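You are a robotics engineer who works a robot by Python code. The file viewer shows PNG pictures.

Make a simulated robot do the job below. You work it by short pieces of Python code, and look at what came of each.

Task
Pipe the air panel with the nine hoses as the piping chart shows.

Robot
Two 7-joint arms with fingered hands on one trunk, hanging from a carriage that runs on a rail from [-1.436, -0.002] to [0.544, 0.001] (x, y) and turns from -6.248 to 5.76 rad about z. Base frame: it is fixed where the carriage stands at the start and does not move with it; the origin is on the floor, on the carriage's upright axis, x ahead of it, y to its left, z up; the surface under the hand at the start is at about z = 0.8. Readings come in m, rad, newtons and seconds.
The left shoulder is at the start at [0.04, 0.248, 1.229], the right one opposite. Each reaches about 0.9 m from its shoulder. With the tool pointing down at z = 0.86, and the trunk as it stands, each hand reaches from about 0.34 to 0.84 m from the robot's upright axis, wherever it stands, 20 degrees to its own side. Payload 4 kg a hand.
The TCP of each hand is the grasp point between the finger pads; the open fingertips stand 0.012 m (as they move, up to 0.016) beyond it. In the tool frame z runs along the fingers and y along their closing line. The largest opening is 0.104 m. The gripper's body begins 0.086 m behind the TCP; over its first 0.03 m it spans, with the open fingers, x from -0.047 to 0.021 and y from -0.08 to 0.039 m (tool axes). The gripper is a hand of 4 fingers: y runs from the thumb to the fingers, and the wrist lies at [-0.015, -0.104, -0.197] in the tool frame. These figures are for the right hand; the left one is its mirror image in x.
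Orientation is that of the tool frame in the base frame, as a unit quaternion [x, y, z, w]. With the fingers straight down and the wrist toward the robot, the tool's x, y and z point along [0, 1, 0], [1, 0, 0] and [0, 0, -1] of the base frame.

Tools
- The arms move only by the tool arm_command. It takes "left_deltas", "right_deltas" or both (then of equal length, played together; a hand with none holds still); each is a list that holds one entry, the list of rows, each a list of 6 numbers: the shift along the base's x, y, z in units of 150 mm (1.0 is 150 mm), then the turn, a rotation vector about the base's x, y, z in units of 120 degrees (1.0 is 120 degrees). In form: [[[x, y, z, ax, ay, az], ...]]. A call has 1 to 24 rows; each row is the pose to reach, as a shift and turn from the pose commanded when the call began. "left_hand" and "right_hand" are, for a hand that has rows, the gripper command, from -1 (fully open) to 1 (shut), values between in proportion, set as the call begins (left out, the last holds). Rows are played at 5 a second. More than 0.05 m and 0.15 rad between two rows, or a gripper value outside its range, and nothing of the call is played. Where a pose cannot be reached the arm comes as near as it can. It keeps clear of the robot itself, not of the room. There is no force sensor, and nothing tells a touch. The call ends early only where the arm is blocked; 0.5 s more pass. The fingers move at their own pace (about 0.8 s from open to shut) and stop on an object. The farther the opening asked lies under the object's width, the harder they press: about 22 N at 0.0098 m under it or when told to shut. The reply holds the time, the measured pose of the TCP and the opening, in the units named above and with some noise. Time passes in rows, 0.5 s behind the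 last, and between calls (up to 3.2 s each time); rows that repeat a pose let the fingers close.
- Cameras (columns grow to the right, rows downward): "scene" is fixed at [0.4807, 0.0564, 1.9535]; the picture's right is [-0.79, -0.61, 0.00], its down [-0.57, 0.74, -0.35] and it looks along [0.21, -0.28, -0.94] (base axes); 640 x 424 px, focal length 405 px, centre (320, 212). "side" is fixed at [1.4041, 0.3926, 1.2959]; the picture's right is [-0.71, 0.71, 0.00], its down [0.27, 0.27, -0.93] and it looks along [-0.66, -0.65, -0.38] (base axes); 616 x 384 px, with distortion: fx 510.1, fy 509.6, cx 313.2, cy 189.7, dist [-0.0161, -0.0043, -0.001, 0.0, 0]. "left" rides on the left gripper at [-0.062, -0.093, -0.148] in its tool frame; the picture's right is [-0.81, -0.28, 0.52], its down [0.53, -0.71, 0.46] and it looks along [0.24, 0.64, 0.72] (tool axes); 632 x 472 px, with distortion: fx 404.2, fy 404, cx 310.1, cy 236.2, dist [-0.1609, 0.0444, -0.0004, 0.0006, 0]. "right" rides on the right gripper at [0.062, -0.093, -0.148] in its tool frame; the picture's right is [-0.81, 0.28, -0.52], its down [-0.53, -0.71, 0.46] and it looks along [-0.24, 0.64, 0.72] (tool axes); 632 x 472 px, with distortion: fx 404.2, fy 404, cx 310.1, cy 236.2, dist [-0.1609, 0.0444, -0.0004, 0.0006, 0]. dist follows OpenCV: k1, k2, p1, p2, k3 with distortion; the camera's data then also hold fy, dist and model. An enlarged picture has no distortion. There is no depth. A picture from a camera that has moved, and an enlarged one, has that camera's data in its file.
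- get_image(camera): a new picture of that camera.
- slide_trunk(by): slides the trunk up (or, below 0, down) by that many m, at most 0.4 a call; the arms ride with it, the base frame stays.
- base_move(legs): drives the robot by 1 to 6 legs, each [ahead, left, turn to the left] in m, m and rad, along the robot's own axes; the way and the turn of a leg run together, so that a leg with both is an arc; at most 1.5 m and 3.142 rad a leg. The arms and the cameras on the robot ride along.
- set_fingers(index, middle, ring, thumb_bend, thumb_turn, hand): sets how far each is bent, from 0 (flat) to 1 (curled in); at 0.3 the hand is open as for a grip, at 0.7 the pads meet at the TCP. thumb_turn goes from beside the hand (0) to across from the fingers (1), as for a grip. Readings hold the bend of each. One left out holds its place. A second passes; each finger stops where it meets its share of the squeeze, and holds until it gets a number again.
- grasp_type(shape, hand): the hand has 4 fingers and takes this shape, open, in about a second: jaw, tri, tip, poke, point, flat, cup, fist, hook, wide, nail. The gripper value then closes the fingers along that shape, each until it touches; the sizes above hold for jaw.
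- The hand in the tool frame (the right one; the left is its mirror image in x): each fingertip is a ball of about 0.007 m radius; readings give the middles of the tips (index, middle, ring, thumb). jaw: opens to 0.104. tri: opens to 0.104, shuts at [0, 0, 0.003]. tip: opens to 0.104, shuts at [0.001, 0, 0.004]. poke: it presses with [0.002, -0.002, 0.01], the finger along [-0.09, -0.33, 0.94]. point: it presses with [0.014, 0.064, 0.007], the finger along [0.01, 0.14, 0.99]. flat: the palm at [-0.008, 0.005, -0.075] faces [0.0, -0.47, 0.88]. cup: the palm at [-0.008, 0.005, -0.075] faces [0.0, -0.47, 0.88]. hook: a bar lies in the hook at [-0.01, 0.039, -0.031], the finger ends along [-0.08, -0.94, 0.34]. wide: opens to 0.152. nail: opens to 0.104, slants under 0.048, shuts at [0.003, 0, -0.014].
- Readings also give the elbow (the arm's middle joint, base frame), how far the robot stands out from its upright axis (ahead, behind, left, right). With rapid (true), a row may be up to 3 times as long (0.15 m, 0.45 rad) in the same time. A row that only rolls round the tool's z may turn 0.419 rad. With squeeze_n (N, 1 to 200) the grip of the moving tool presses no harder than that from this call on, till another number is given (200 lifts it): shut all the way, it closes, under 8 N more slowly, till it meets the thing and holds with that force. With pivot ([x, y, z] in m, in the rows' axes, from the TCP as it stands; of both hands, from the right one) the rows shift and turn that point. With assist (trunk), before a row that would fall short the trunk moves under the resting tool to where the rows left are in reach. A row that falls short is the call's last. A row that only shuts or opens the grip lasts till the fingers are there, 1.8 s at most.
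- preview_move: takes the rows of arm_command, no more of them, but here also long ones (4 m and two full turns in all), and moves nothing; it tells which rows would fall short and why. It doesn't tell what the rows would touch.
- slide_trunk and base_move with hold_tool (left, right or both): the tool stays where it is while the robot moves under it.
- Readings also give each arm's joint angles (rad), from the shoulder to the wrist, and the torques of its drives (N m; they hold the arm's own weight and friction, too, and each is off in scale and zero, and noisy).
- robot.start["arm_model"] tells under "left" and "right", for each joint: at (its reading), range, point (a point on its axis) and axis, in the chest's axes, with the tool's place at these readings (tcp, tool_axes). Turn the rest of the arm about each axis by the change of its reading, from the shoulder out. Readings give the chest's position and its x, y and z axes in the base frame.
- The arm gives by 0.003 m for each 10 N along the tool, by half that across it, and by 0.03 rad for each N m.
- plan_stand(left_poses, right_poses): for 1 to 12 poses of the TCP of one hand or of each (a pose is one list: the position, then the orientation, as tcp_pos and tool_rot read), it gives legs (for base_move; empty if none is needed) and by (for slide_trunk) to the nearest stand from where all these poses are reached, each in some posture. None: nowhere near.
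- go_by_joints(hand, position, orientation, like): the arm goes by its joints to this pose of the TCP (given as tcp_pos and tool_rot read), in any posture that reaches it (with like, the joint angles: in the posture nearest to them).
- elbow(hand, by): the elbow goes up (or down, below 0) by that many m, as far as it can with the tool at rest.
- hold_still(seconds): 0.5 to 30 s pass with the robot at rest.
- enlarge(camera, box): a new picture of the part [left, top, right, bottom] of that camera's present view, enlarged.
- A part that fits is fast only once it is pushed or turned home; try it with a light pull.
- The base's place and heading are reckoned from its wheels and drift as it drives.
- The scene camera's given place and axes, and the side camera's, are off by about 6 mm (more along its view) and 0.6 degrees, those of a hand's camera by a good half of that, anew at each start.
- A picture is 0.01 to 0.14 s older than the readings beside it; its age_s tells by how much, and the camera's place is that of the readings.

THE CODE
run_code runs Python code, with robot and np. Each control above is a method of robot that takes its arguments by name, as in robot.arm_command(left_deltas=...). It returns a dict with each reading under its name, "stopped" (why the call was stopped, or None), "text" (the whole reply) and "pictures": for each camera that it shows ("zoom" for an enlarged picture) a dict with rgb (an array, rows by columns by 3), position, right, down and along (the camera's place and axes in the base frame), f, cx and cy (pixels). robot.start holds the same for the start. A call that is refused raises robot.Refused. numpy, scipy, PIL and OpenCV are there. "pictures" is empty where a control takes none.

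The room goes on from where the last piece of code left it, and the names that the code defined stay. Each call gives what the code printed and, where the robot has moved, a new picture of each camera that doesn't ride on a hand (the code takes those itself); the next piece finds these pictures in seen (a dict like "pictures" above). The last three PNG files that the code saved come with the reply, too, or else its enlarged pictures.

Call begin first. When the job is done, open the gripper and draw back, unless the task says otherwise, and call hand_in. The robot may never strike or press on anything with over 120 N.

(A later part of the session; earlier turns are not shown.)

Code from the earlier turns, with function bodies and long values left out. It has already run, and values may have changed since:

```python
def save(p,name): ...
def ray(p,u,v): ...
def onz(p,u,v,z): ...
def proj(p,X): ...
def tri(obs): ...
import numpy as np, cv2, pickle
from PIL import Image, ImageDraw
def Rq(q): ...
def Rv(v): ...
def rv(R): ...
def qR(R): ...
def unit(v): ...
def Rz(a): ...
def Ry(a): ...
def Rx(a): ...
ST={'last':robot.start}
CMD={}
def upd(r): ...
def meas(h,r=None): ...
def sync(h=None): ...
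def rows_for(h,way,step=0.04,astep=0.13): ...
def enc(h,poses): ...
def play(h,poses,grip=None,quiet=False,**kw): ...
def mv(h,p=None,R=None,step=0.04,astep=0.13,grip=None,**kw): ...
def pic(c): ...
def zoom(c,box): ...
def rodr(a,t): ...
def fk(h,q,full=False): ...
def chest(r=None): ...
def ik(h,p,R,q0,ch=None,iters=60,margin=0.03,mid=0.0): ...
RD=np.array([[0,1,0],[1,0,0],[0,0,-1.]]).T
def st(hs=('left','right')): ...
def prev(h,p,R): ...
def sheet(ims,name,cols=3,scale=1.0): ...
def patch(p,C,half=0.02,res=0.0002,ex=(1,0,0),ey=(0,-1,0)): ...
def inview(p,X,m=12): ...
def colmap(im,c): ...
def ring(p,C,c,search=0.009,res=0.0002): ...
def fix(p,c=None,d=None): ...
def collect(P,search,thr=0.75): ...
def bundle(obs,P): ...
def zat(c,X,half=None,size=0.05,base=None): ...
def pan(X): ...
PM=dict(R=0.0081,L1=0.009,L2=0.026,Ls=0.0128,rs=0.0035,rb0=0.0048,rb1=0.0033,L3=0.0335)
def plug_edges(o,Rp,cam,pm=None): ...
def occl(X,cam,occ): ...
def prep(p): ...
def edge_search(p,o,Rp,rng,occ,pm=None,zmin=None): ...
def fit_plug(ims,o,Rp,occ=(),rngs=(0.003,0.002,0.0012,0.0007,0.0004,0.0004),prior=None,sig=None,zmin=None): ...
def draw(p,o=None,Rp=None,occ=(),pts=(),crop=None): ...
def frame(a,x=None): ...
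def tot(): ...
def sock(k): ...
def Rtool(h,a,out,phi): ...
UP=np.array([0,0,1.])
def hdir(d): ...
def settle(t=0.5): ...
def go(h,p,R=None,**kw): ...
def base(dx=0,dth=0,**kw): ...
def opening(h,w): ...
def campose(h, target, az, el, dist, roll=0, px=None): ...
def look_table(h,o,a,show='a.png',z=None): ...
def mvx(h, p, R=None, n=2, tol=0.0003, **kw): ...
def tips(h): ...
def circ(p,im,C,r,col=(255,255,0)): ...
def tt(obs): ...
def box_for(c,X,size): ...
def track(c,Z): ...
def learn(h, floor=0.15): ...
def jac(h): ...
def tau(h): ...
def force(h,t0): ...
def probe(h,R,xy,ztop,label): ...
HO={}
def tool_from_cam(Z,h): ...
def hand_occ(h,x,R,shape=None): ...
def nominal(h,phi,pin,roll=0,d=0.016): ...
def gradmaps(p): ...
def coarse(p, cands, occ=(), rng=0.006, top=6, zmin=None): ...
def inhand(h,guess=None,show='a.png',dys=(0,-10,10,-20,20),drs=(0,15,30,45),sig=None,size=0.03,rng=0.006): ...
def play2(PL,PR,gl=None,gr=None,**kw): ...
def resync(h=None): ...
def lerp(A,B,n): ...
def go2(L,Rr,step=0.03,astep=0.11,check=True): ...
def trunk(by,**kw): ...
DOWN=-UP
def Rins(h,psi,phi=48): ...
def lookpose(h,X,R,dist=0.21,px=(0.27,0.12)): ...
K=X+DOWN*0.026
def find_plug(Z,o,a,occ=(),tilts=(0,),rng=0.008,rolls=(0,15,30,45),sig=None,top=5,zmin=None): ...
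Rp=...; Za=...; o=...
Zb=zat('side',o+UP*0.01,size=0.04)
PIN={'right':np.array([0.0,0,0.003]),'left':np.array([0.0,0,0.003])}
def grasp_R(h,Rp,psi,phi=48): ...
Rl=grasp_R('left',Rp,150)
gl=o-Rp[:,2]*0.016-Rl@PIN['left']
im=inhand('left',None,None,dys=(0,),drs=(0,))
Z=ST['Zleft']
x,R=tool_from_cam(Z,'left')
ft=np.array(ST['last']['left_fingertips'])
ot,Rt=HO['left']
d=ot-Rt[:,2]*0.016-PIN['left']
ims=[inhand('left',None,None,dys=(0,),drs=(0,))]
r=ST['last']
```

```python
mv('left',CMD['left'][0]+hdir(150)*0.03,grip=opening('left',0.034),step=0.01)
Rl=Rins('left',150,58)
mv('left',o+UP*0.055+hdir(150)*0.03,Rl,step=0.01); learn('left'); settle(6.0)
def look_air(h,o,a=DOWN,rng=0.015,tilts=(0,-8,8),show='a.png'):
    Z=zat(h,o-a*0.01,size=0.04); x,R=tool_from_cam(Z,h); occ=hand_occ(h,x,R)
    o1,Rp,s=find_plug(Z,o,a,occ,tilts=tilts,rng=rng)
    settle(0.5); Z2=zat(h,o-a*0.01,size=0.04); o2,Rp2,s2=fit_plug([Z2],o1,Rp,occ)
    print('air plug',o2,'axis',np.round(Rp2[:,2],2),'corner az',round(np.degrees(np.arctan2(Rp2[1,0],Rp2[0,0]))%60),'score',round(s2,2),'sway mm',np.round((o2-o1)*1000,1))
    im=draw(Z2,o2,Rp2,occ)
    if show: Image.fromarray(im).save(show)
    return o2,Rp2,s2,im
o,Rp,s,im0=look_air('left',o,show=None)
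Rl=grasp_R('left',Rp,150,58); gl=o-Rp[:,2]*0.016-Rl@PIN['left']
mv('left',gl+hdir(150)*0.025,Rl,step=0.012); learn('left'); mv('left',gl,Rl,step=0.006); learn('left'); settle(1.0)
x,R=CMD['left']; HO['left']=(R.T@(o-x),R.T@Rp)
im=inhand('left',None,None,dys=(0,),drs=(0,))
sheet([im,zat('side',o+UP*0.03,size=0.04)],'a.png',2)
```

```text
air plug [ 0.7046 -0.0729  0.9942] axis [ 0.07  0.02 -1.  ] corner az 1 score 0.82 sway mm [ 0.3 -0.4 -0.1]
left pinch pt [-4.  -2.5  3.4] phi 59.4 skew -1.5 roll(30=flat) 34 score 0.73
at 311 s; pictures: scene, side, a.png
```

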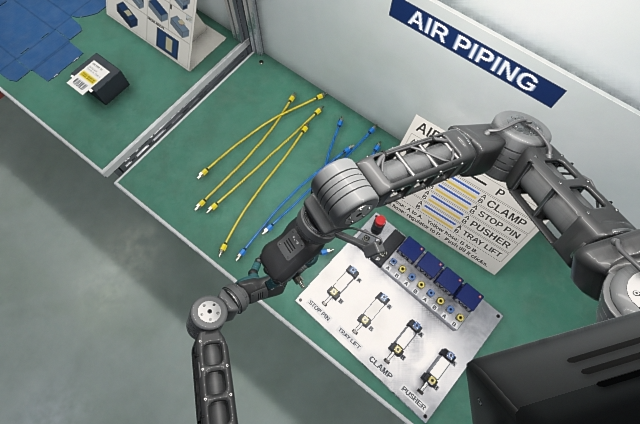

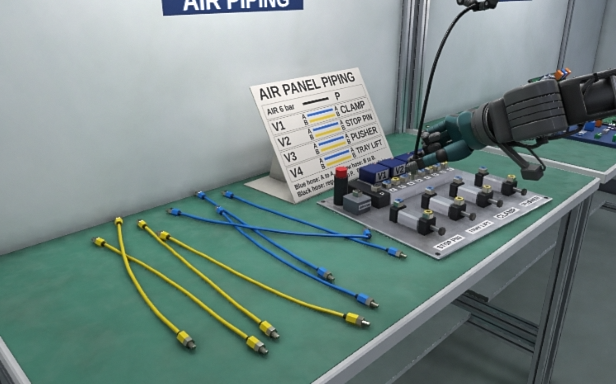

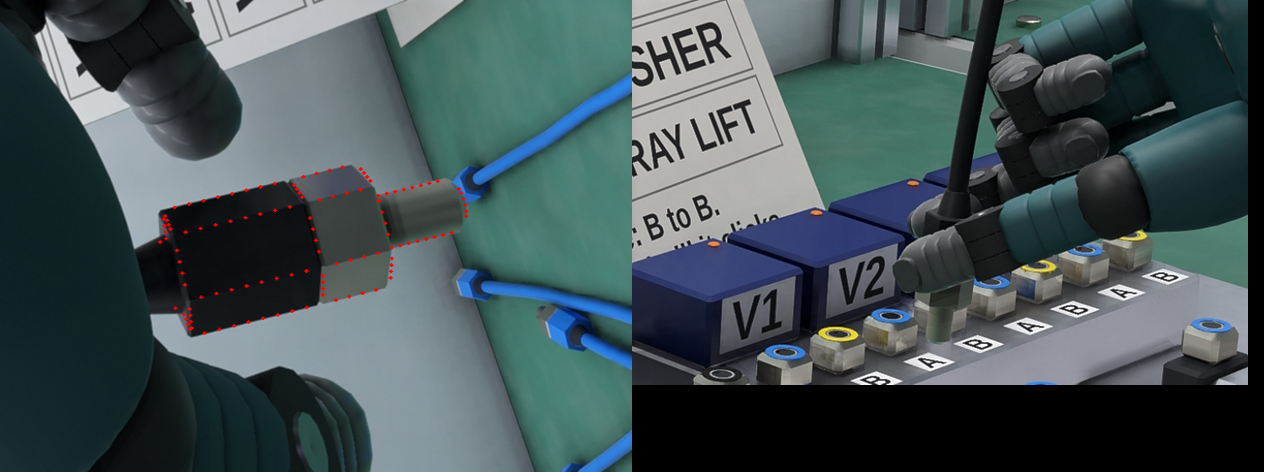

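```python
def centre(h,n=2,tol=0.0012,d0=0.016):
    for i in range(n):
        ot,Rt=HO[h]; d=ot-Rt[:,2]*d0-PIN[h]
        if np.linalg.norm(d)<tol: return None
        mv(h,CMD[h][0]+CMD[h][1]@d); settle(1.0); HO[h]=(ot-d,Rt)
        im=inhand(h,None,None,dys=(0,),drs=(0,),rng=0.004)
    return im
centre('left')
ims=[]
for w in (0.024,0.019,0.014):
    mv('left',grip=opening('left',w),squeeze_n=8); settle(1.0); r=ST['last']; print(w,r['left_opening'],r['left_fingertips'][0],r['left_fingertips'][3])
    ims.append(inhand('left',None,None,dys=(0,),drs=(0,),rng=0.004)); ims.append(zat('side',o+UP*0.02,size=0.03))
sheet(ims,'a.png',2,0.8)
```

```text
left pinch pt [-2.1 -1.   2.7] phi 58.1 skew -0.8 roll(30=flat) 34 score 0.83
left pinch pt [-1.4 -0.2  3.6] phi 58.1 skew -0.7 roll(30=flat) 34 score 0.84
0.024 0.0272 [0.0, 0.0203, 0.0041] [0.0, -0.0205, 0.0026]
left pinch pt [-1.2  0.5  4. ] phi 58.3 skew -0.9 roll(30=flat) 33 score 0.82
0.019 0.0185 [-0.0001, 0.0166, 0.0036] [-0.0003, -0.0183, 0.0031]
left pinch pt [-1.5  2.   3.8] phi 58.1 skew -0.4 roll(30=flat) 33 score 0.78
0.014 0.016 [-0.0011, 0.0138, 0.0028] [-0.0008, -0.0139, 0.0034]
left pinch pt [-1.4 -0.7  4.1] phi 56.1 skew 1.1 roll(30=flat) 29 score 0.82
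at 320 s; pictures: scene, side, a.png
```

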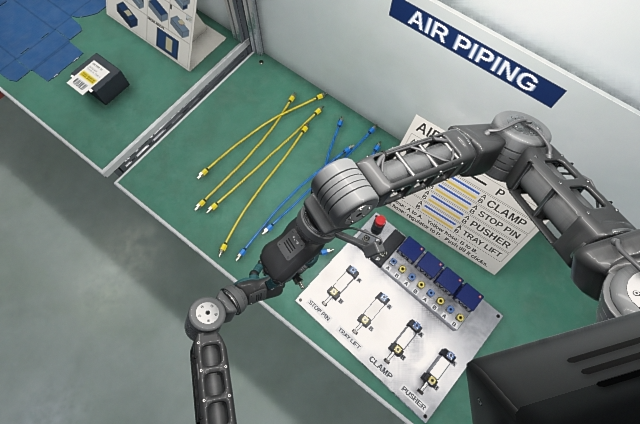

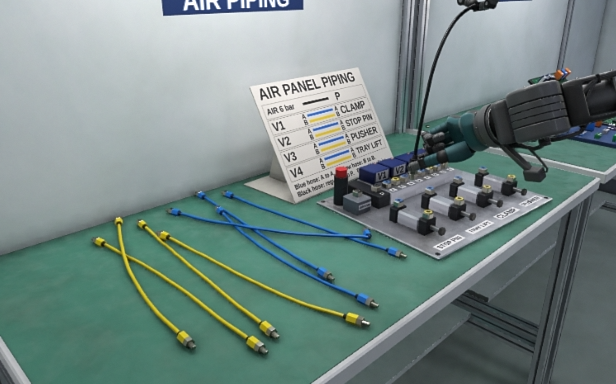

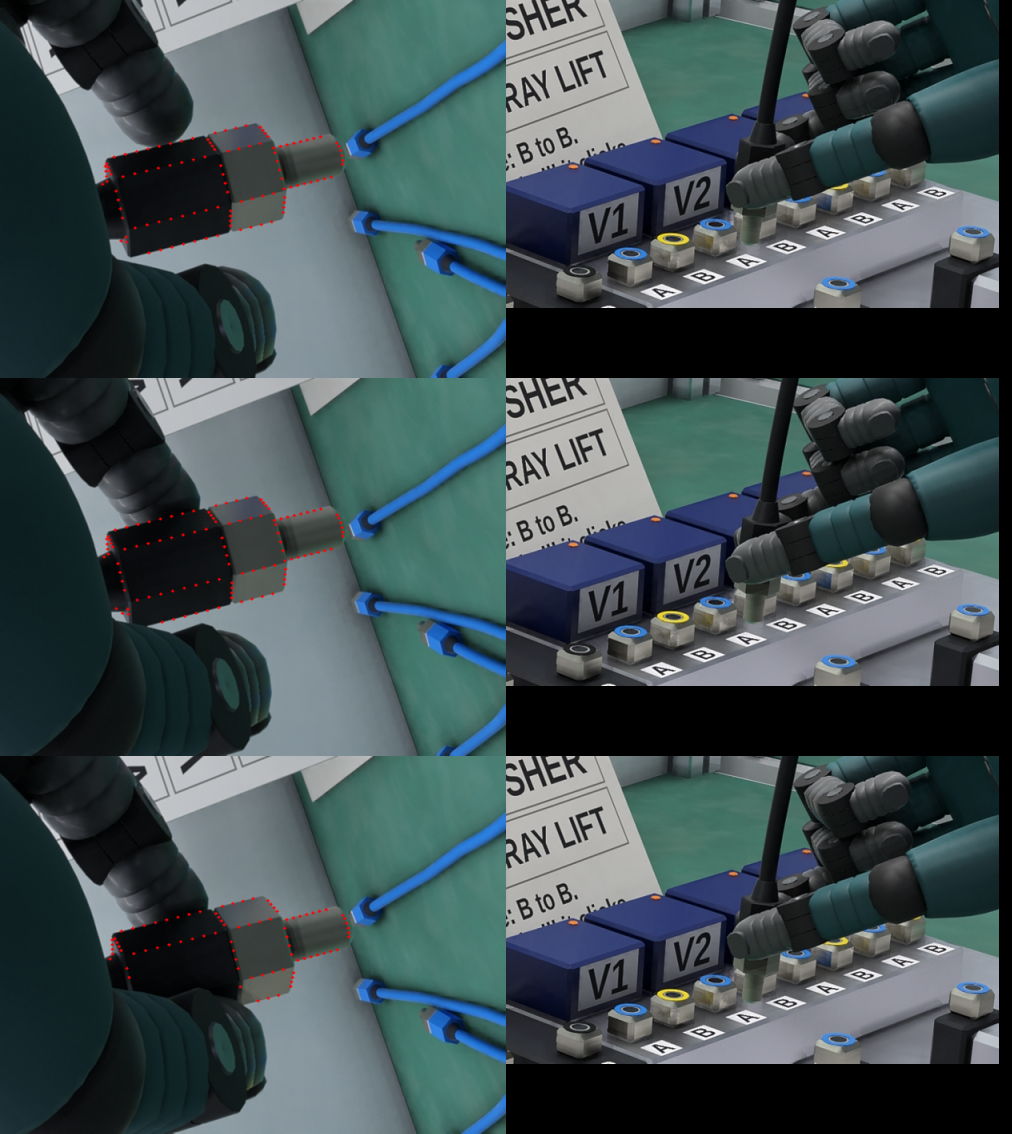

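```python
ims=[]
for gv,sq in ((0.85,10),(1.0,15),(1.0,200)):
    mv('left',grip=gv,squeeze_n=sq); settle(1.0); r=ST['last']; print(sq,r['left_opening'],r['left_fingertips'][0],r['left_fingertips'][3])
    ims.append(inhand('left',None,None,dys=(0,),drs=(0,),rng=0.004))
ims.append(zat('side',o+UP*0.02,size=0.03))
sheet(ims,'a.png',2,0.8)
```

```text
10 0.0108 [-0.0003, 0.0125, 0.0044] [0.0, -0.0122, 0.0037]
left pinch pt [-1.7 -0.8  4. ] phi 55.3 skew -0.6 roll(30=flat) 32 score 0.81
15 0.0114 [-0.001, 0.0112, 0.0042] [-0.0007, -0.0118, 0.002]
left pinch pt [-1.7 -0.3  3.6] phi 55.3 skew -0.5 roll(30=flat) 33 score 0.82
200 0.0088 [-0.001, 0.0112, 0.0042] [-0.0007, -0.0118, 0.002]
left pinch pt [-1.7 -0.1  3.8] phi 55.1 skew -0.8 roll(30=flat) 33 score 0.82
at 325 s; pictures: scene, side, a.png
```

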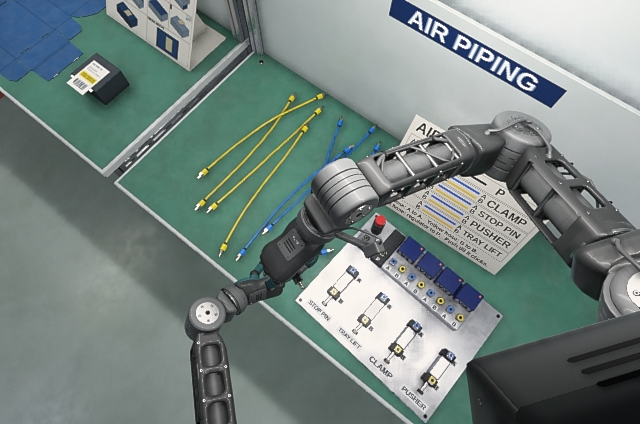

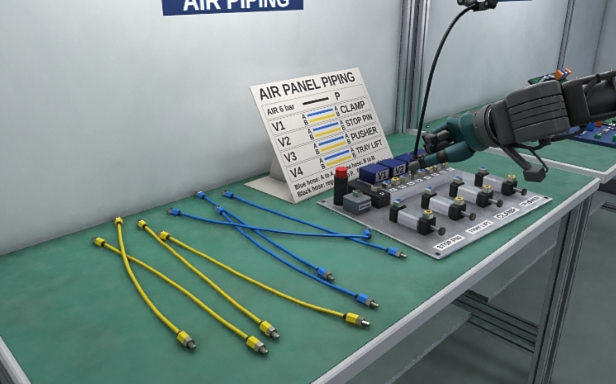

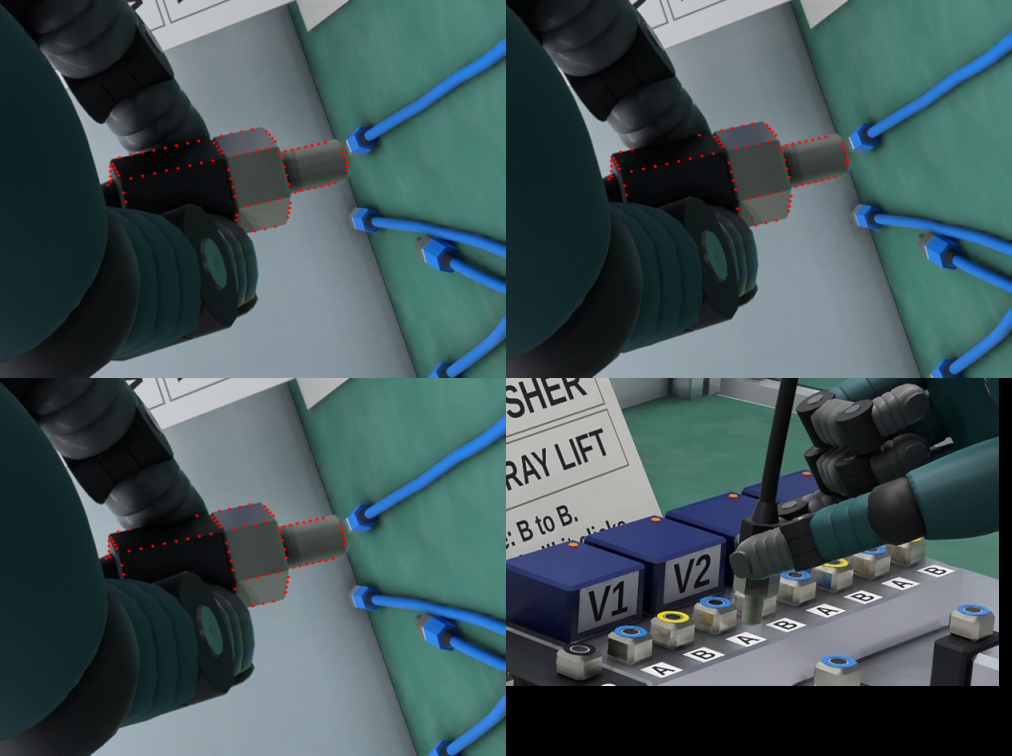

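```python
def R_for(h,a,out):
    at=HO[h][1][:,2]; ot=np.array([0,0,-1.]); ot=unit(ot-at*(ot@at)); a=unit(a)
    out=hdir(out) if np.isscalar(out) else np.array(out,float); out=unit(out-a*(out@a))
    return np.c_[a,out,np.cross(a,out)]@np.c_[at,ot,np.cross(at,ot)].T
def tiltR(az,deg): return Rv(np.cross(UP,hdir(az))*np.radians(deg))   # tips 'up' towards az
Rl=tiltR(225,45)@R_for('left',DOWN,120)
Rr=tiltR(160,45)@CMD['right'][1]
go2(([0.72,0.0,1.08],tiltR(225,20)@R_for('left',DOWN,120)),([0.56,-0.14,1.20],tiltR(160,20)@CMD['right'][1])); st()
r=go2(([0.72,0.02,1.16],Rl),([0.58,-0.15,1.10],Rr)); settle(); st()
im=inhand('left',None,None,dys=(0,-8,8),drs=(0,),rng=0.004)
sheet([im,zat('side',[0.65,-0.07,1.12],size=0.16)],'a.png',2)
```

```text
left [0.7198, 0.0, 1.081] q [0.897, 0.496, -1.131, 1.4, 1.688, -1.045, -2.48] elb [0.4294, 0.3777, 1.2723] open 0.0088
right [0.5625, -0.1412, 1.201] q [0.836, 1.143, -1.009, 2.426, 1.009, -1.04, -0.108] elb [0.3149, -0.5336, 1.3546] open 0.0074
base [0.1505, 0.0031, 0.004] chest [0.1493, -0.0004, 1.4472] out [0.605, 0.094, 0.46, 0.604] t 326.5
left [0.7199, 0.0192, 1.1621] q [1.101, 0.602, -1.264, 1.744, 1.281, -1.107, -2.122] elb [0.4464, 0.4094, 1.3273] open 0.0092
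right [0.5817, -0.1505, 1.0997] q [0.511, 1.098, -1.19, 2.375, 0.023, -0.859, 0.065] elb [0.2844, -0.5237, 1.3029] open 0.0073
base [0.1505, 0.0031, 0.004] chest [0.1492, -0.0004, 1.447] out [0.591, 0.094, 0.483, 0.595] t 328.9
left pinch pt [-2.  -0.2  3.6] phi 62.2 skew -3.0 roll(30=flat) 35 score 0.86
at 329 s; pictures: scene, side, a.png
```

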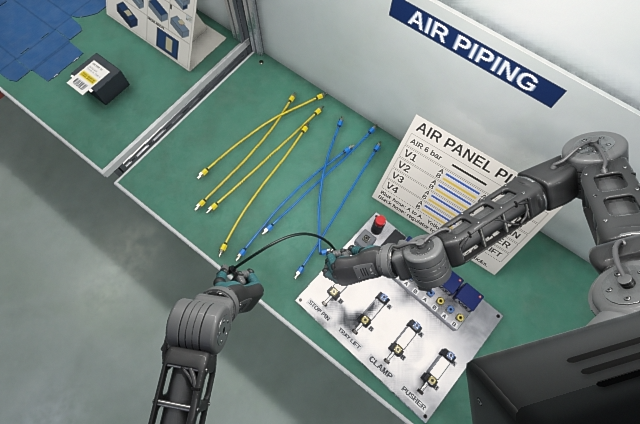

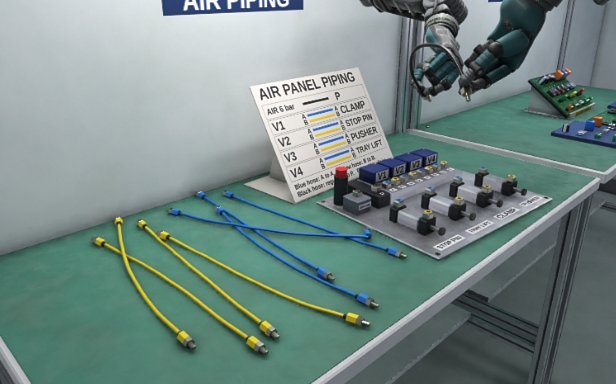

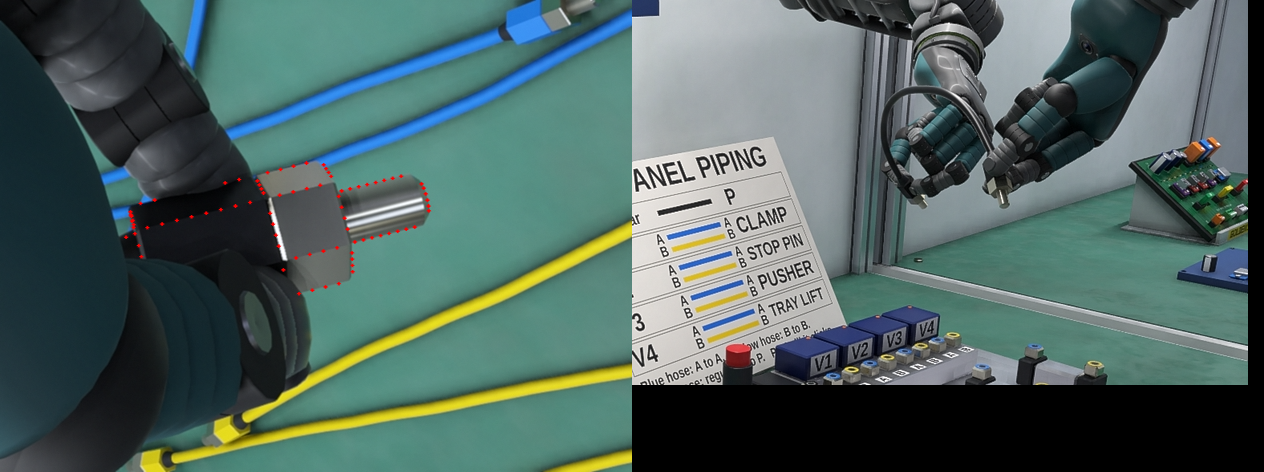

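```python
mv('right',grip=0.0); mv('right',CMD['right'][0]+hdir(180)*0.06+UP*0.04,step=0.02); settle(2.0)
im=inhand('left',None,None,dys=(0,-8,8),drs=(0,),rng=0.004)
settle(5.0); im=inhand('left',None,None,dys=(0,-8,8),drs=(0,),rng=0.004)
sheet([im,zat('side',[0.65,-0.07,1.08],size=0.16)],'a.png',2); st()
```

```text
!! right stopped: None err 0.0323 0.003
right_elbow: [0.2714, -0.5341, 1.3153]
right hand out of reach, approached as far as the arm can: row 3 (row 3: joint 4 at its end (1 is at the shoulder); short by 0.013 m and 0.0 rad)
right joints allow a turn about the tool's z of: [3.316, -4.189]
trunk travel left (down, up): [-0.569, 0.194]
robot x, y, heading: [0.1505, 0.0031, 0.004]
stands out: [0.591, 0.094, 0.483, 0.604]
chest position: [0.1492, -0.0005, 1.447]
chest axes: [[1.0, 0.0, -0.0001], [0.0, 1.0, -0.0001], [0.0001, 0.0001, 1.0]]
left pinch pt [-1.8  1.7  6.5] phi 74.3 skew 0.5 roll(30=flat) 36 score 0.84
left pinch pt [0.1 4.8 9.4] phi 90.9 skew -2.9 roll(30=flat) 31 score 0.48
left [0.7199, 0.0191, 1.1622] q [1.101, 0.6, -1.264, 1.744, 1.281, -1.107, -2.122] elb [0.448, 0.4085, 1.329] open 0.0092
right [0.5478, -0.1501, 1.1228] q [0.478, 1.161, -1.18, 2.508, -0.005, -0.929, 0.093] elb [0.2728, -0.5347, 1.3151] open 0.052
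base [0.1505, 0.0031, 0.004] chest [0.1493, -0.0004, 1.447] out [0.592, 0.094, 0.483, 0.604] t 339.8
at 341 s; pictures: scene, side, a.png
```

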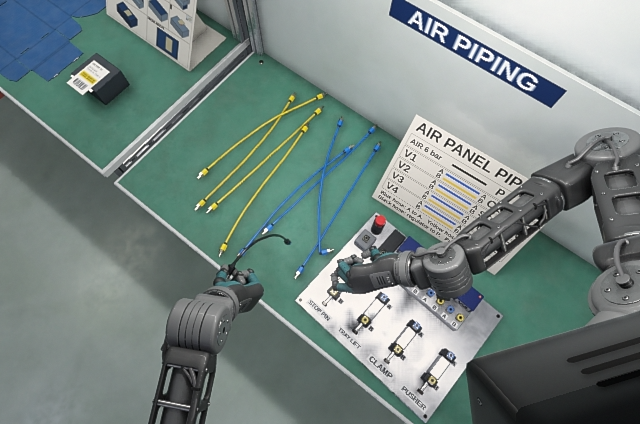

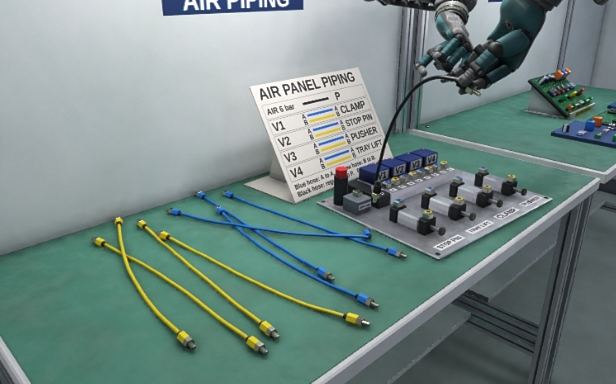

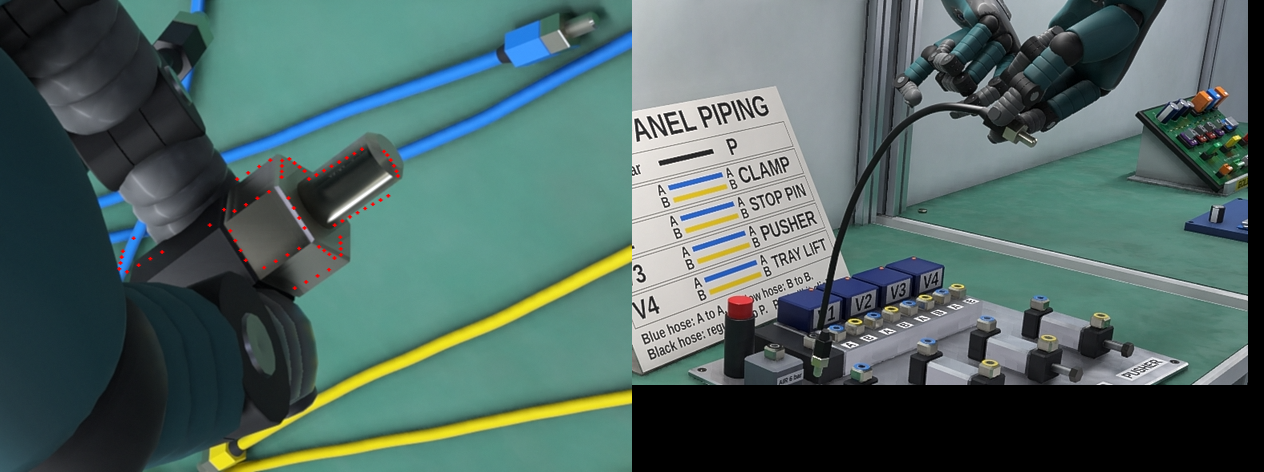

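```python
ims=[]
g_=nominal('left',100,[-0.0017,0,0.0038],roll=33)
for i in range(4):
    ims.append(inhand('left',g_ if i==0 else None,None,dys=(0,-10,10,-20,20) if i==0 else (0,),drs=(0,),rng=0.004)); print(ST['last']['time'],'axis',CMD['left'][1]@HO['left'][1][:,2],ST['last']['left_opening'])
    if i<3: settle(4.0)
sheet([ims[0],ims[-1],zat('side',[0.65,-0.07,1.08],size=0.16)],'a.png',2,0.8)
```

```text
left pinch pt [-1.6 -0.9  3.9] phi 101.4 skew -1.4 roll(30=flat) 34 score 0.81
339.8 axis [-0.0496  0.935  -0.351 ] 0.0092
left pinch pt [-2.6 -2.3  0.2] phi 108.3 skew 0.4 roll(30=flat) 31 score 0.63
349.7 axis [-0.1589  0.9428 -0.2931] 0.0092
left pinch pt [-2.3 -2.1  1.6] phi 111.7 skew -0.8 roll(30=flat) 35 score 0.77
354.2 axis [-0.1895  0.9524 -0.2386] 0.0092
left pinch pt [-1.7 -1.2  2.8] phi 116.0 skew -2.1 roll(30=flat) 35 score 0.82
358.6 axis [-0.2272  0.9588 -0.1703] 0.0091
at 359 s; pictures: scene, side, a.png
```

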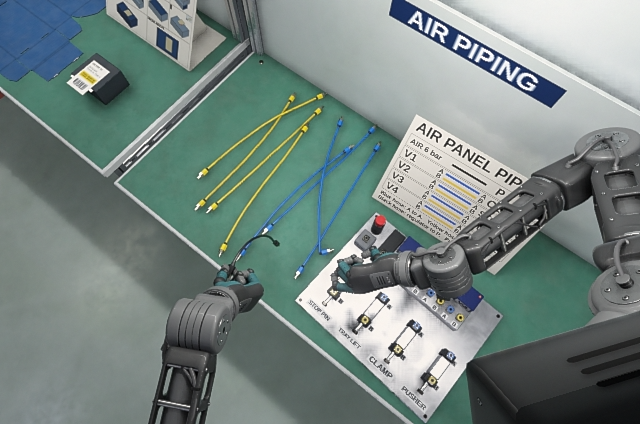

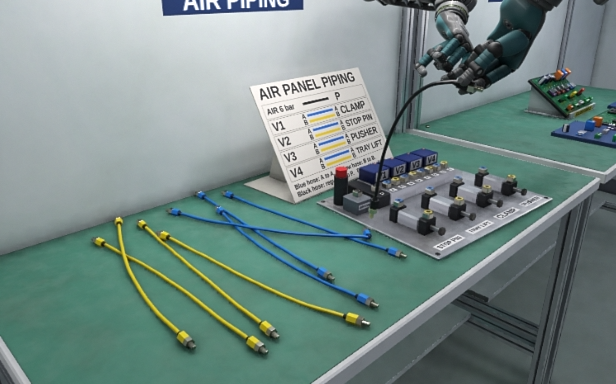

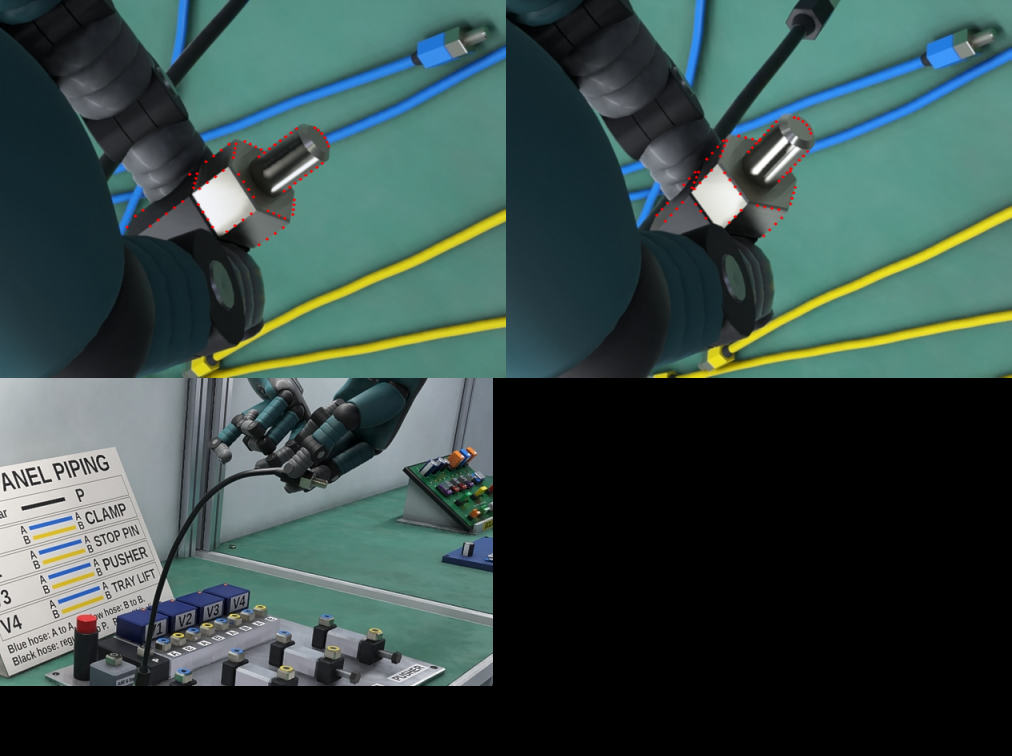

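```python
def R_hold(h,az,beta=30,phis=35):
    # gravity mostly along +y (hinge), partly towards the stop; az = heading of the wrist axis
    s=1 if h=='right' else -1; ht=np.array([-s*np.sin(np.radians(phis)),0,-np.cos(np.radians(phis))])
    g=np.cos(np.radians(beta))*np.array([0,1,0.])+np.sin(np.radians(beta))*ht
    j=np.array([0,0.6,0.8]); j=unit(j-g*(j@g)); w=hdir(az)
    return np.c_[DOWN,w,np.cross(DOWN,w)]@np.c_[g,j,np.cross(g,j)].T
def path_ik(h,way,q0=None,ch=None,n=10,start=None):
    q=np.array(ST['last'][h+'_joint angles']) if q0 is None else np.array(q0); cur=start or CMD[h]; worst=0
    for w in way:
        for p,R in lerp(cur,w,n):
            q,e=ik(h,p,R,q,ch); worst=max(worst,e)
        cur=w
    c,C=ch or chest(); P=fk(h,q,True)[2]@C.T+c
    return q,worst,P
for az in (-90,-70,-50,-30,-10):
    R=R_hold('left',az); ht=R@np.array([np.sin(np.radians(47)),0,-np.cos(np.radians(47))])
    p=np.array([0.74,0.0,1.2]); q,e,P=path_ik('left',[(p,R)])
    print(az,'hose dir',np.round(ht,2),'turn',round(np.degrees(np.linalg.norm(rv(R@CMD['left'][1].T)))),np.round(q,2),round(e,3),prev('left',p,R)[:200].split('\n')[0])
```

```text
-90 hose dir [-0.58  0.65 -0.49] turn 106 [ 1.62  0.36 -2.48  1.17  0.78  1.02 -2.66] 0.021 left hand would fall short: row 4, 5, 6, 7 (row 4: joint 7 at its end (1 is at the shoulder); short by 0.008 m and 0.297 rad; another posture of the arm reaches the last pose; with assist the robot lo
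-70 hose dir [-0.77  0.41 -0.49] turn 95 [ 1.54  0.61 -2.21  1.53  0.98  0.53 -2.97] 0.0 every row is in reach
-50 hose dir [-0.86  0.13 -0.49] turn 85 [ 0.76  0.73 -1.23  1.77  0.05 -0.13 -2.53] 0.0 every row is in reach
-30 hose dir [-0.85 -0.18 -0.49] turn 79 [ 0.82  0.66 -1.39  1.87 -0.47 -0.67 -1.94] 0.0 every row is in reach
-10 hose dir [-0.74 -0.46 -0.49] turn 77 [ 1.03  0.48 -1.67  1.83 -0.42 -1.23 -1.73] 0.0 every row is in reach
at 359 s; pictures: scene, side
```

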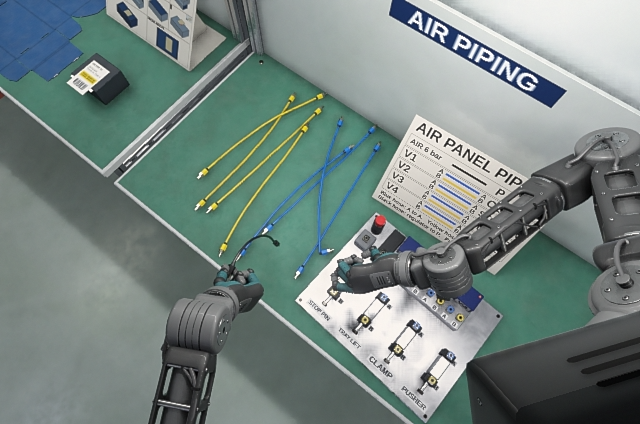

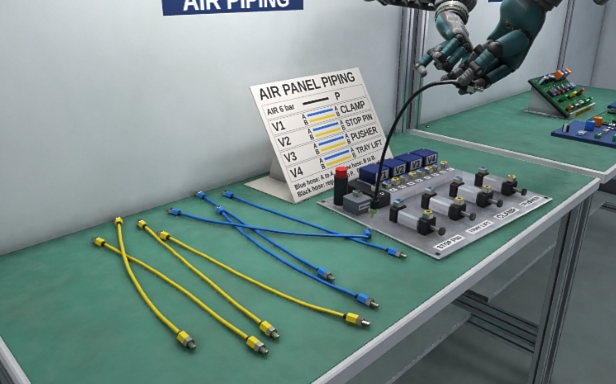

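```python
go('right',[0.62,-0.22,1.10]); upd(robot.grasp_type(shape='tip',hand='right'))
r=go2(([0.77,-0.01,1.28],R_hold('left',-30)),([0.62,-0.20,1.04],Rins('right',200,55))); mv('right',grip=opening('right',0.034)); st()
ims=[]
for i in range(4):
    settle(8.0)
    ims.append(inhand('left',None,None,dys=(0,-10,10,-20,20,30,-30),drs=(0,),rng=0.004))
sheet([ims[0],ims[-1],zat('side',[0.68,-0.07,1.08],size=0.18)],'a.png',2,0.8)
```

```text
left [0.7697, -0.0103, 1.2797] q [1.021, 0.646, -1.4, 1.902, -0.182, -0.717, -2.07] elb [0.4271, 0.4192, 1.3083] open 0.0092
right [0.6187, -0.1984, 1.0393] q [1.183, 1.215, -1.96, 1.909, 0.218, 0.253, -0.387] elb [0.3151, -0.5433, 1.3838] open 0.037
base [0.1505, 0.0031, 0.004] chest [0.1482, 0.0005, 1.4462] out [0.641, 0.094, 0.488, 0.617] t 367.0
left pinch pt [-2.6 -1.   4.1] phi 104.4 skew 3.5 roll(30=flat) 32 score 0.76
left pinch pt [-2.3  0.1  4.9] phi 96.5 skew 1.5 roll(30=flat) 34 score 0.78
left pinch pt [-1.6  2.1  7.8] phi 88.3 skew 0.8 roll(30=flat) 32 score 0.79
left pinch pt [-2.2  0.4  5.5] phi 83.9 skew -3.2 roll(30=flat) 34 score 0.72
at 402 s; pictures: scene, side, a.png
```

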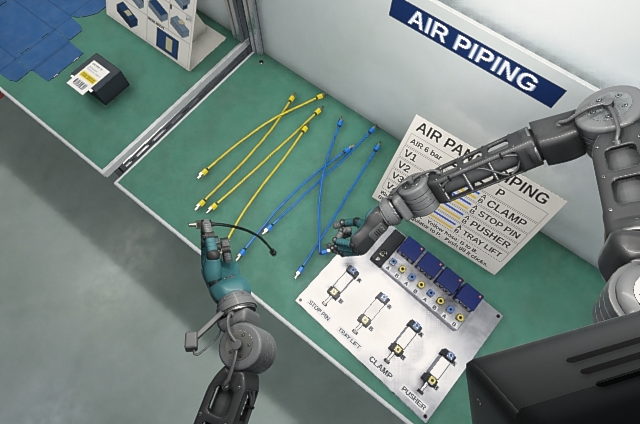

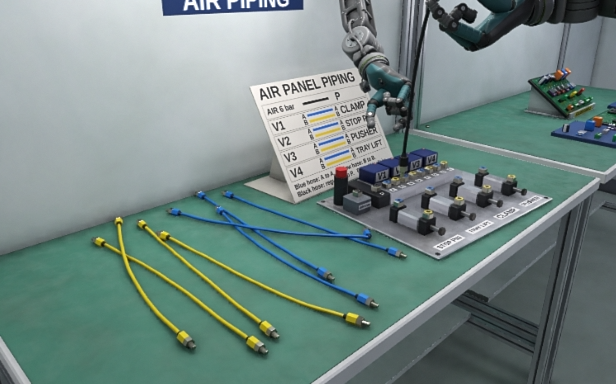

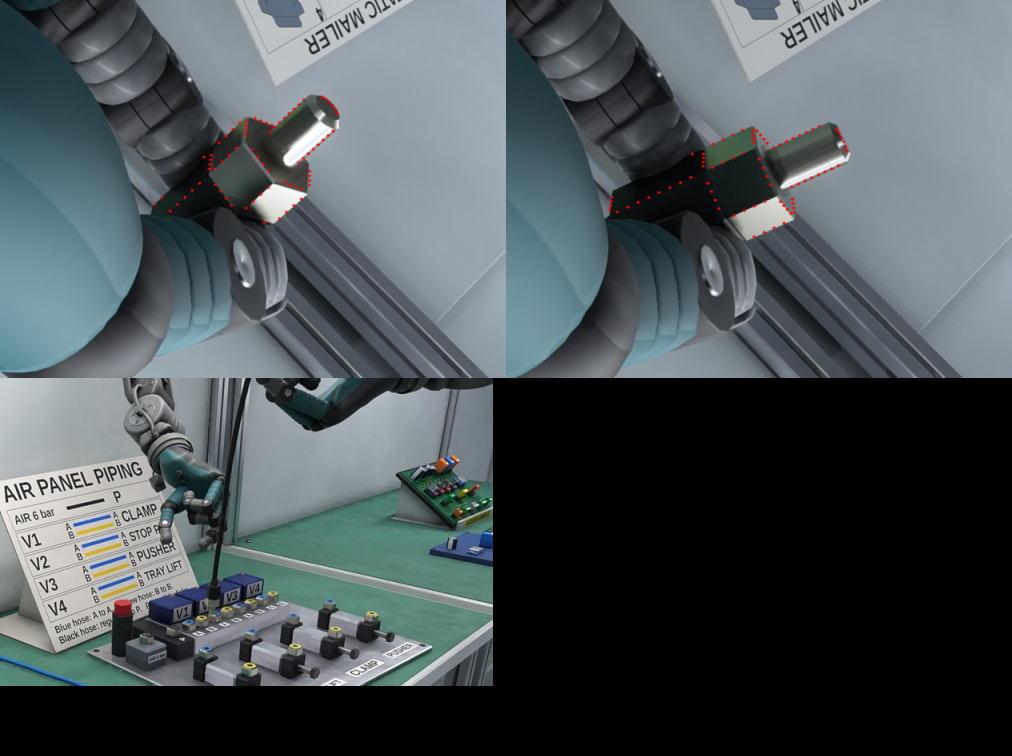

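```python
for i in range(4):
    settle(25.0)
    im=inhand('left',None,None,dys=(0,-10,10,-20,20),drs=(0,),rng=0.004)
Zp=fix(zoom('side',[370,0,530,170]),'side'); Zq=fix(zoom('scene',[520,230,640,424]),'scene')
sheet([im,Zp,Zq],'a.png',2)
```

```text
left pinch pt [-1.8 -0.5  4.7] phi 54.5 skew -6.8 roll(30=flat) 33 score 0.62
left pinch pt [0.6 0.3 3.1] phi 45.2 skew -6.9 roll(30=flat) 44 score 0.34
left pinch pt [ 1.  -0.1  4. ] phi 25.3 skew -8.6 roll(30=flat) 45 score 0.36
left pinch pt [4.9 0.7 2.3] phi 33.9 skew -4.5 roll(30=flat) 32 score 0.47
at 509 s; pictures: scene, side, a.png
```

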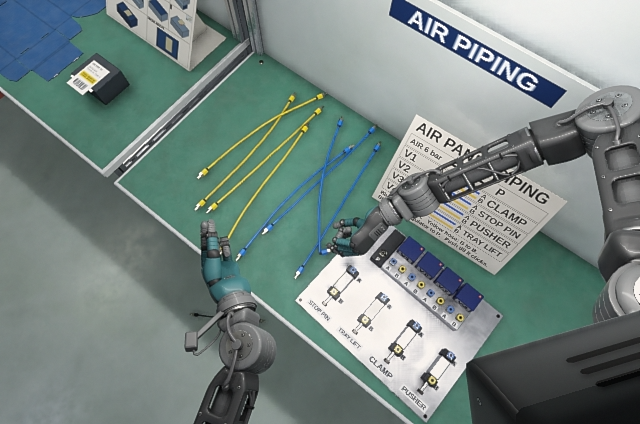

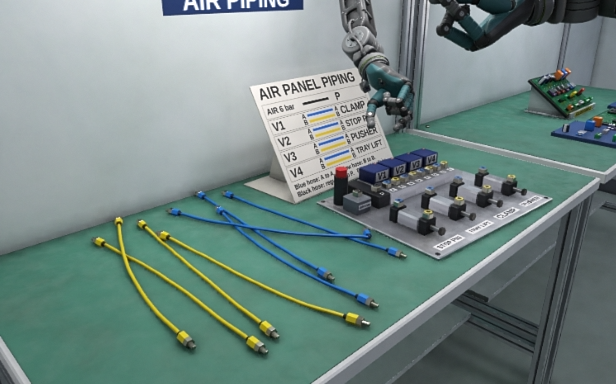

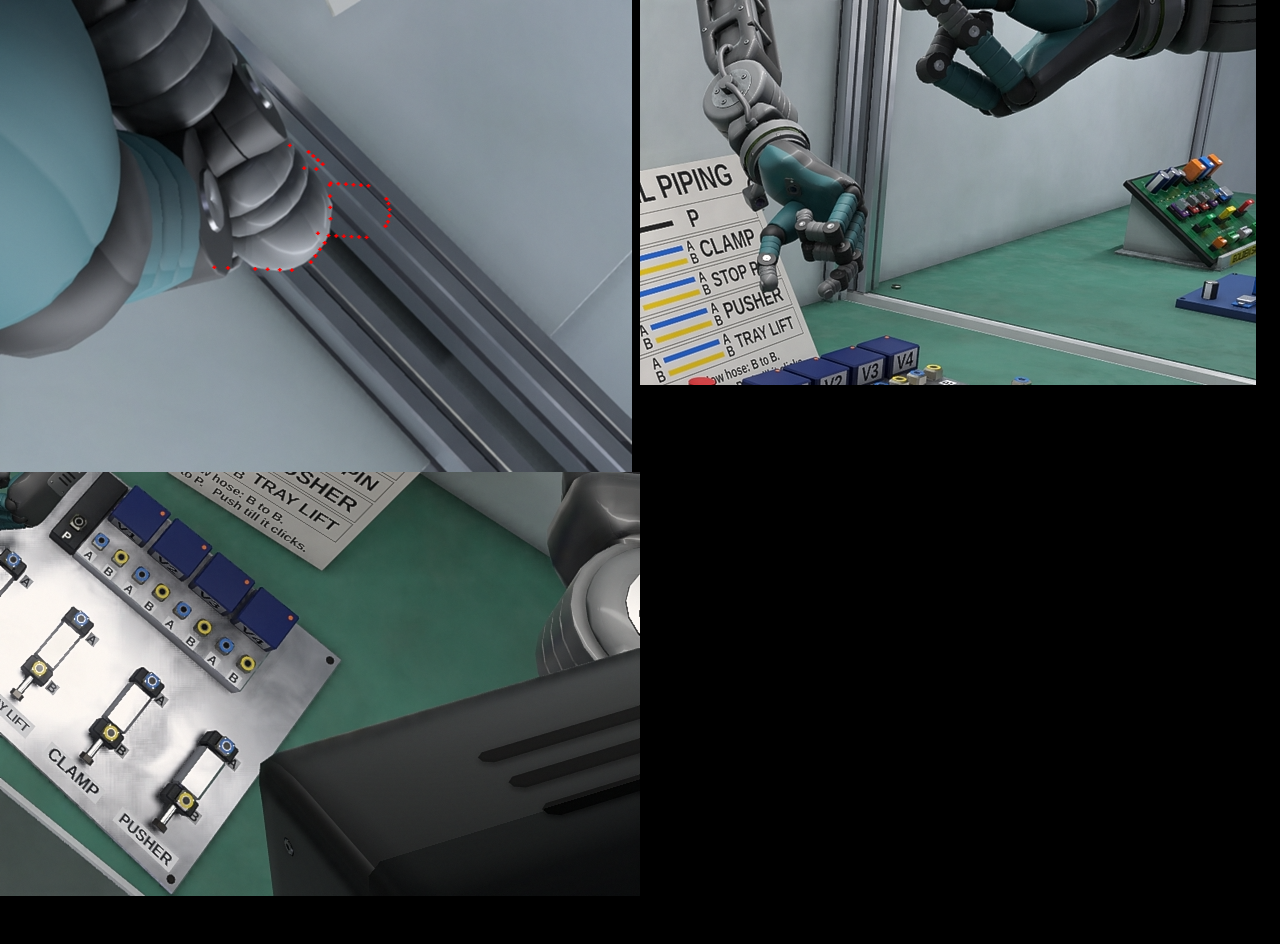

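```python
mv('left',grip=0.3)
r=go('left',[0.62,0.25,1.2],tiltR(225,45)@Rins('left',150,55))
r=go('left',[0.62,0.28,1.05],Rz(-20)@Ry(15)@RD); settle(); st()
save(pic('left'),'a.png'); save(pic('right'),'b.png'); save(zoom('scene',[0,150,400,424]),'c.png')
```

```text
left [0.6185, 0.2797, 1.0508] q [0.719, 1.129, -1.08, 1.944, 0.979, -1.065, 0.464] elb [0.307, 0.5307, 1.3335] open 0.0355
right [0.6188, -0.1984, 1.0393] q [1.183, 1.215, -1.96, 1.909, 0.22, 0.253, -0.387] elb [0.3151, -0.5433, 1.3838] open 0.0381
base [0.1505, 0.0031, 0.004] chest [0.1482, 0.0005, 1.4462] out [0.538, 0.094, 0.607, 0.617] t 519.4
at 519 s; pictures: scene, side, a.png, b.png, c.png
```

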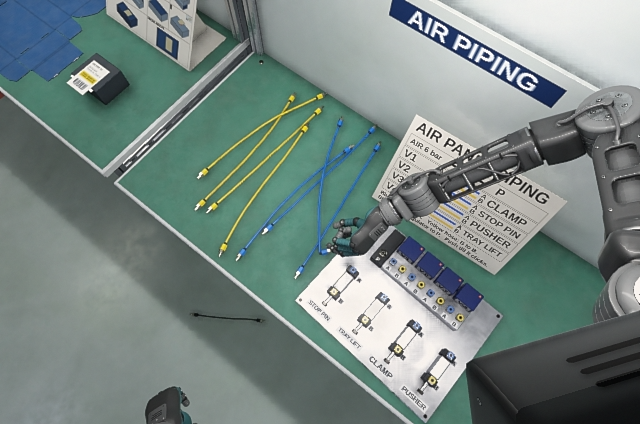

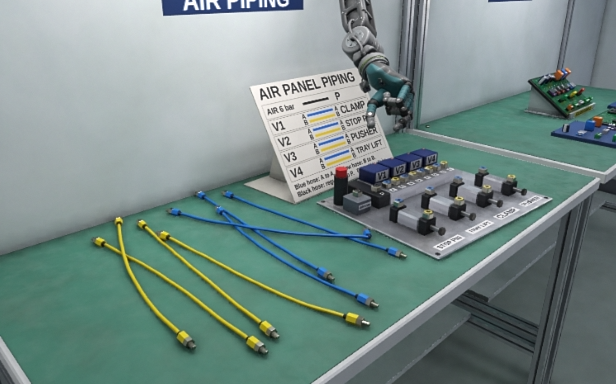

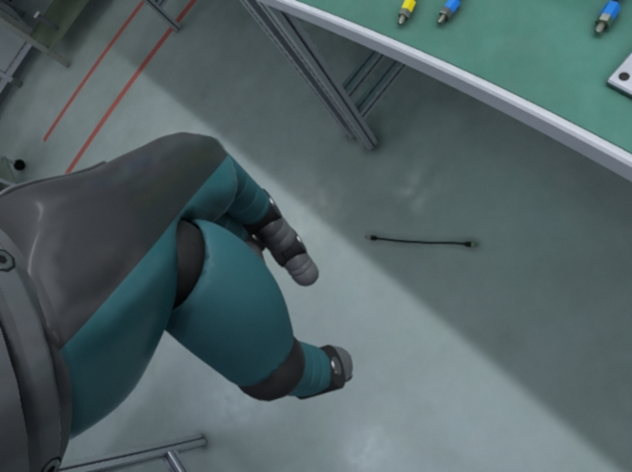

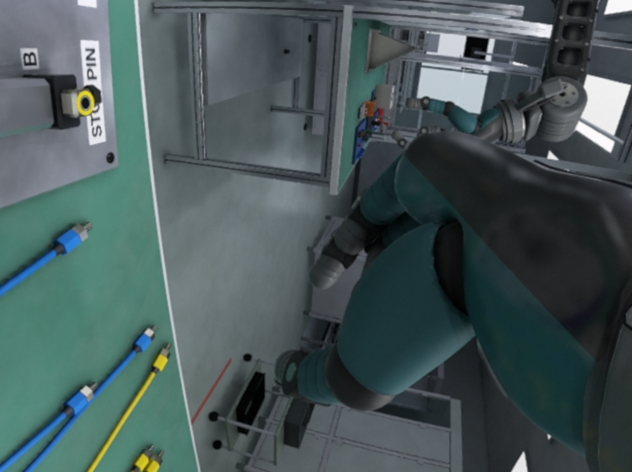

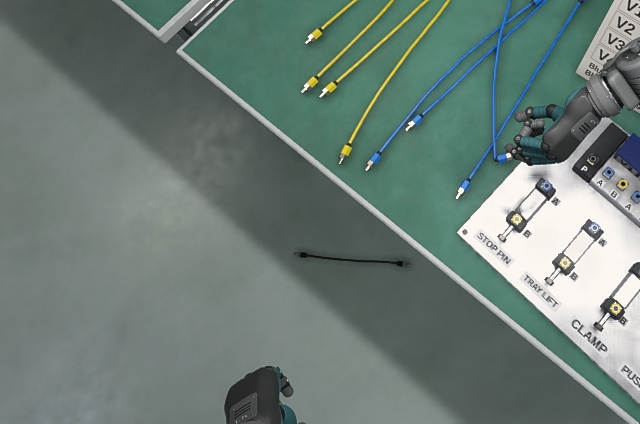

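```python
Sf=fix(seen['scene'],'scene'); Lf=fix(pic('left'))
for a_,b_ in (((194.5,315),(372,238)),((260.5,320.5),(471,244))):
    print(onz(Sf,*a_,0.007),onz(Lf,*b_,0.007),tri([(Sf,*a_),(Lf,*b_)]))
print('table edge',onz(Sf,115,183,0.797),onz(Sf,400,408,0.797),onz(Lf,300,13,0.797),onz(Lf,620,177,0.797))
print('leg foot',onz(Lf,370,146,0.0))
print(ST['last']['trunk travel left (down, up)'],ST['last']['chest position'])
for X in ([0.83,-0.05,0.0],[0.83,-0.05,0.05],[0.6,0.2,0.0],[0.83,-0.05,0.2]):
    for h in ('left',):
        try:
            r=robot.plan_stand(**{h+'_poses':[list(map(float,np.r_[X,qR(Ry(-35)@RD)]))]}); print(X,r['text'][:400])
        except Exception as e: print(X,'ERR',e)
```

```text
[1.0558 0.2217 0.007 ] [1.0561 0.2209 0.007 ] (array([1.0543, 0.2211, 0.0117]), [0.0002, 0.0002])
[0.7962 0.053  0.007 ] [0.798  0.0536 0.007 ] (array([0.7973, 0.0533, 0.0061]), [0.001, 0.001])
table edge [1.2946 0.0124 0.797 ] [ 0.2392 -0.      0.797 ] [1.0511 0.026  0.797 ] [0.5596 0.0366 0.797 ]
leg foot [ 1.282  -0.0277  0.    ]
[-0.569, 0.194] [0.1482, 0.0005, 1.4462]
[0.83, -0.05, 0.0] legs: None
by: None
[0.83, -0.05, 0.05] legs: None
by: None
[0.6, 0.2, 0.0] legs: None
by: None
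[0.83, -0.05, 0.2] legs: None
by: None
at 519 s; pictures: scene, side
```

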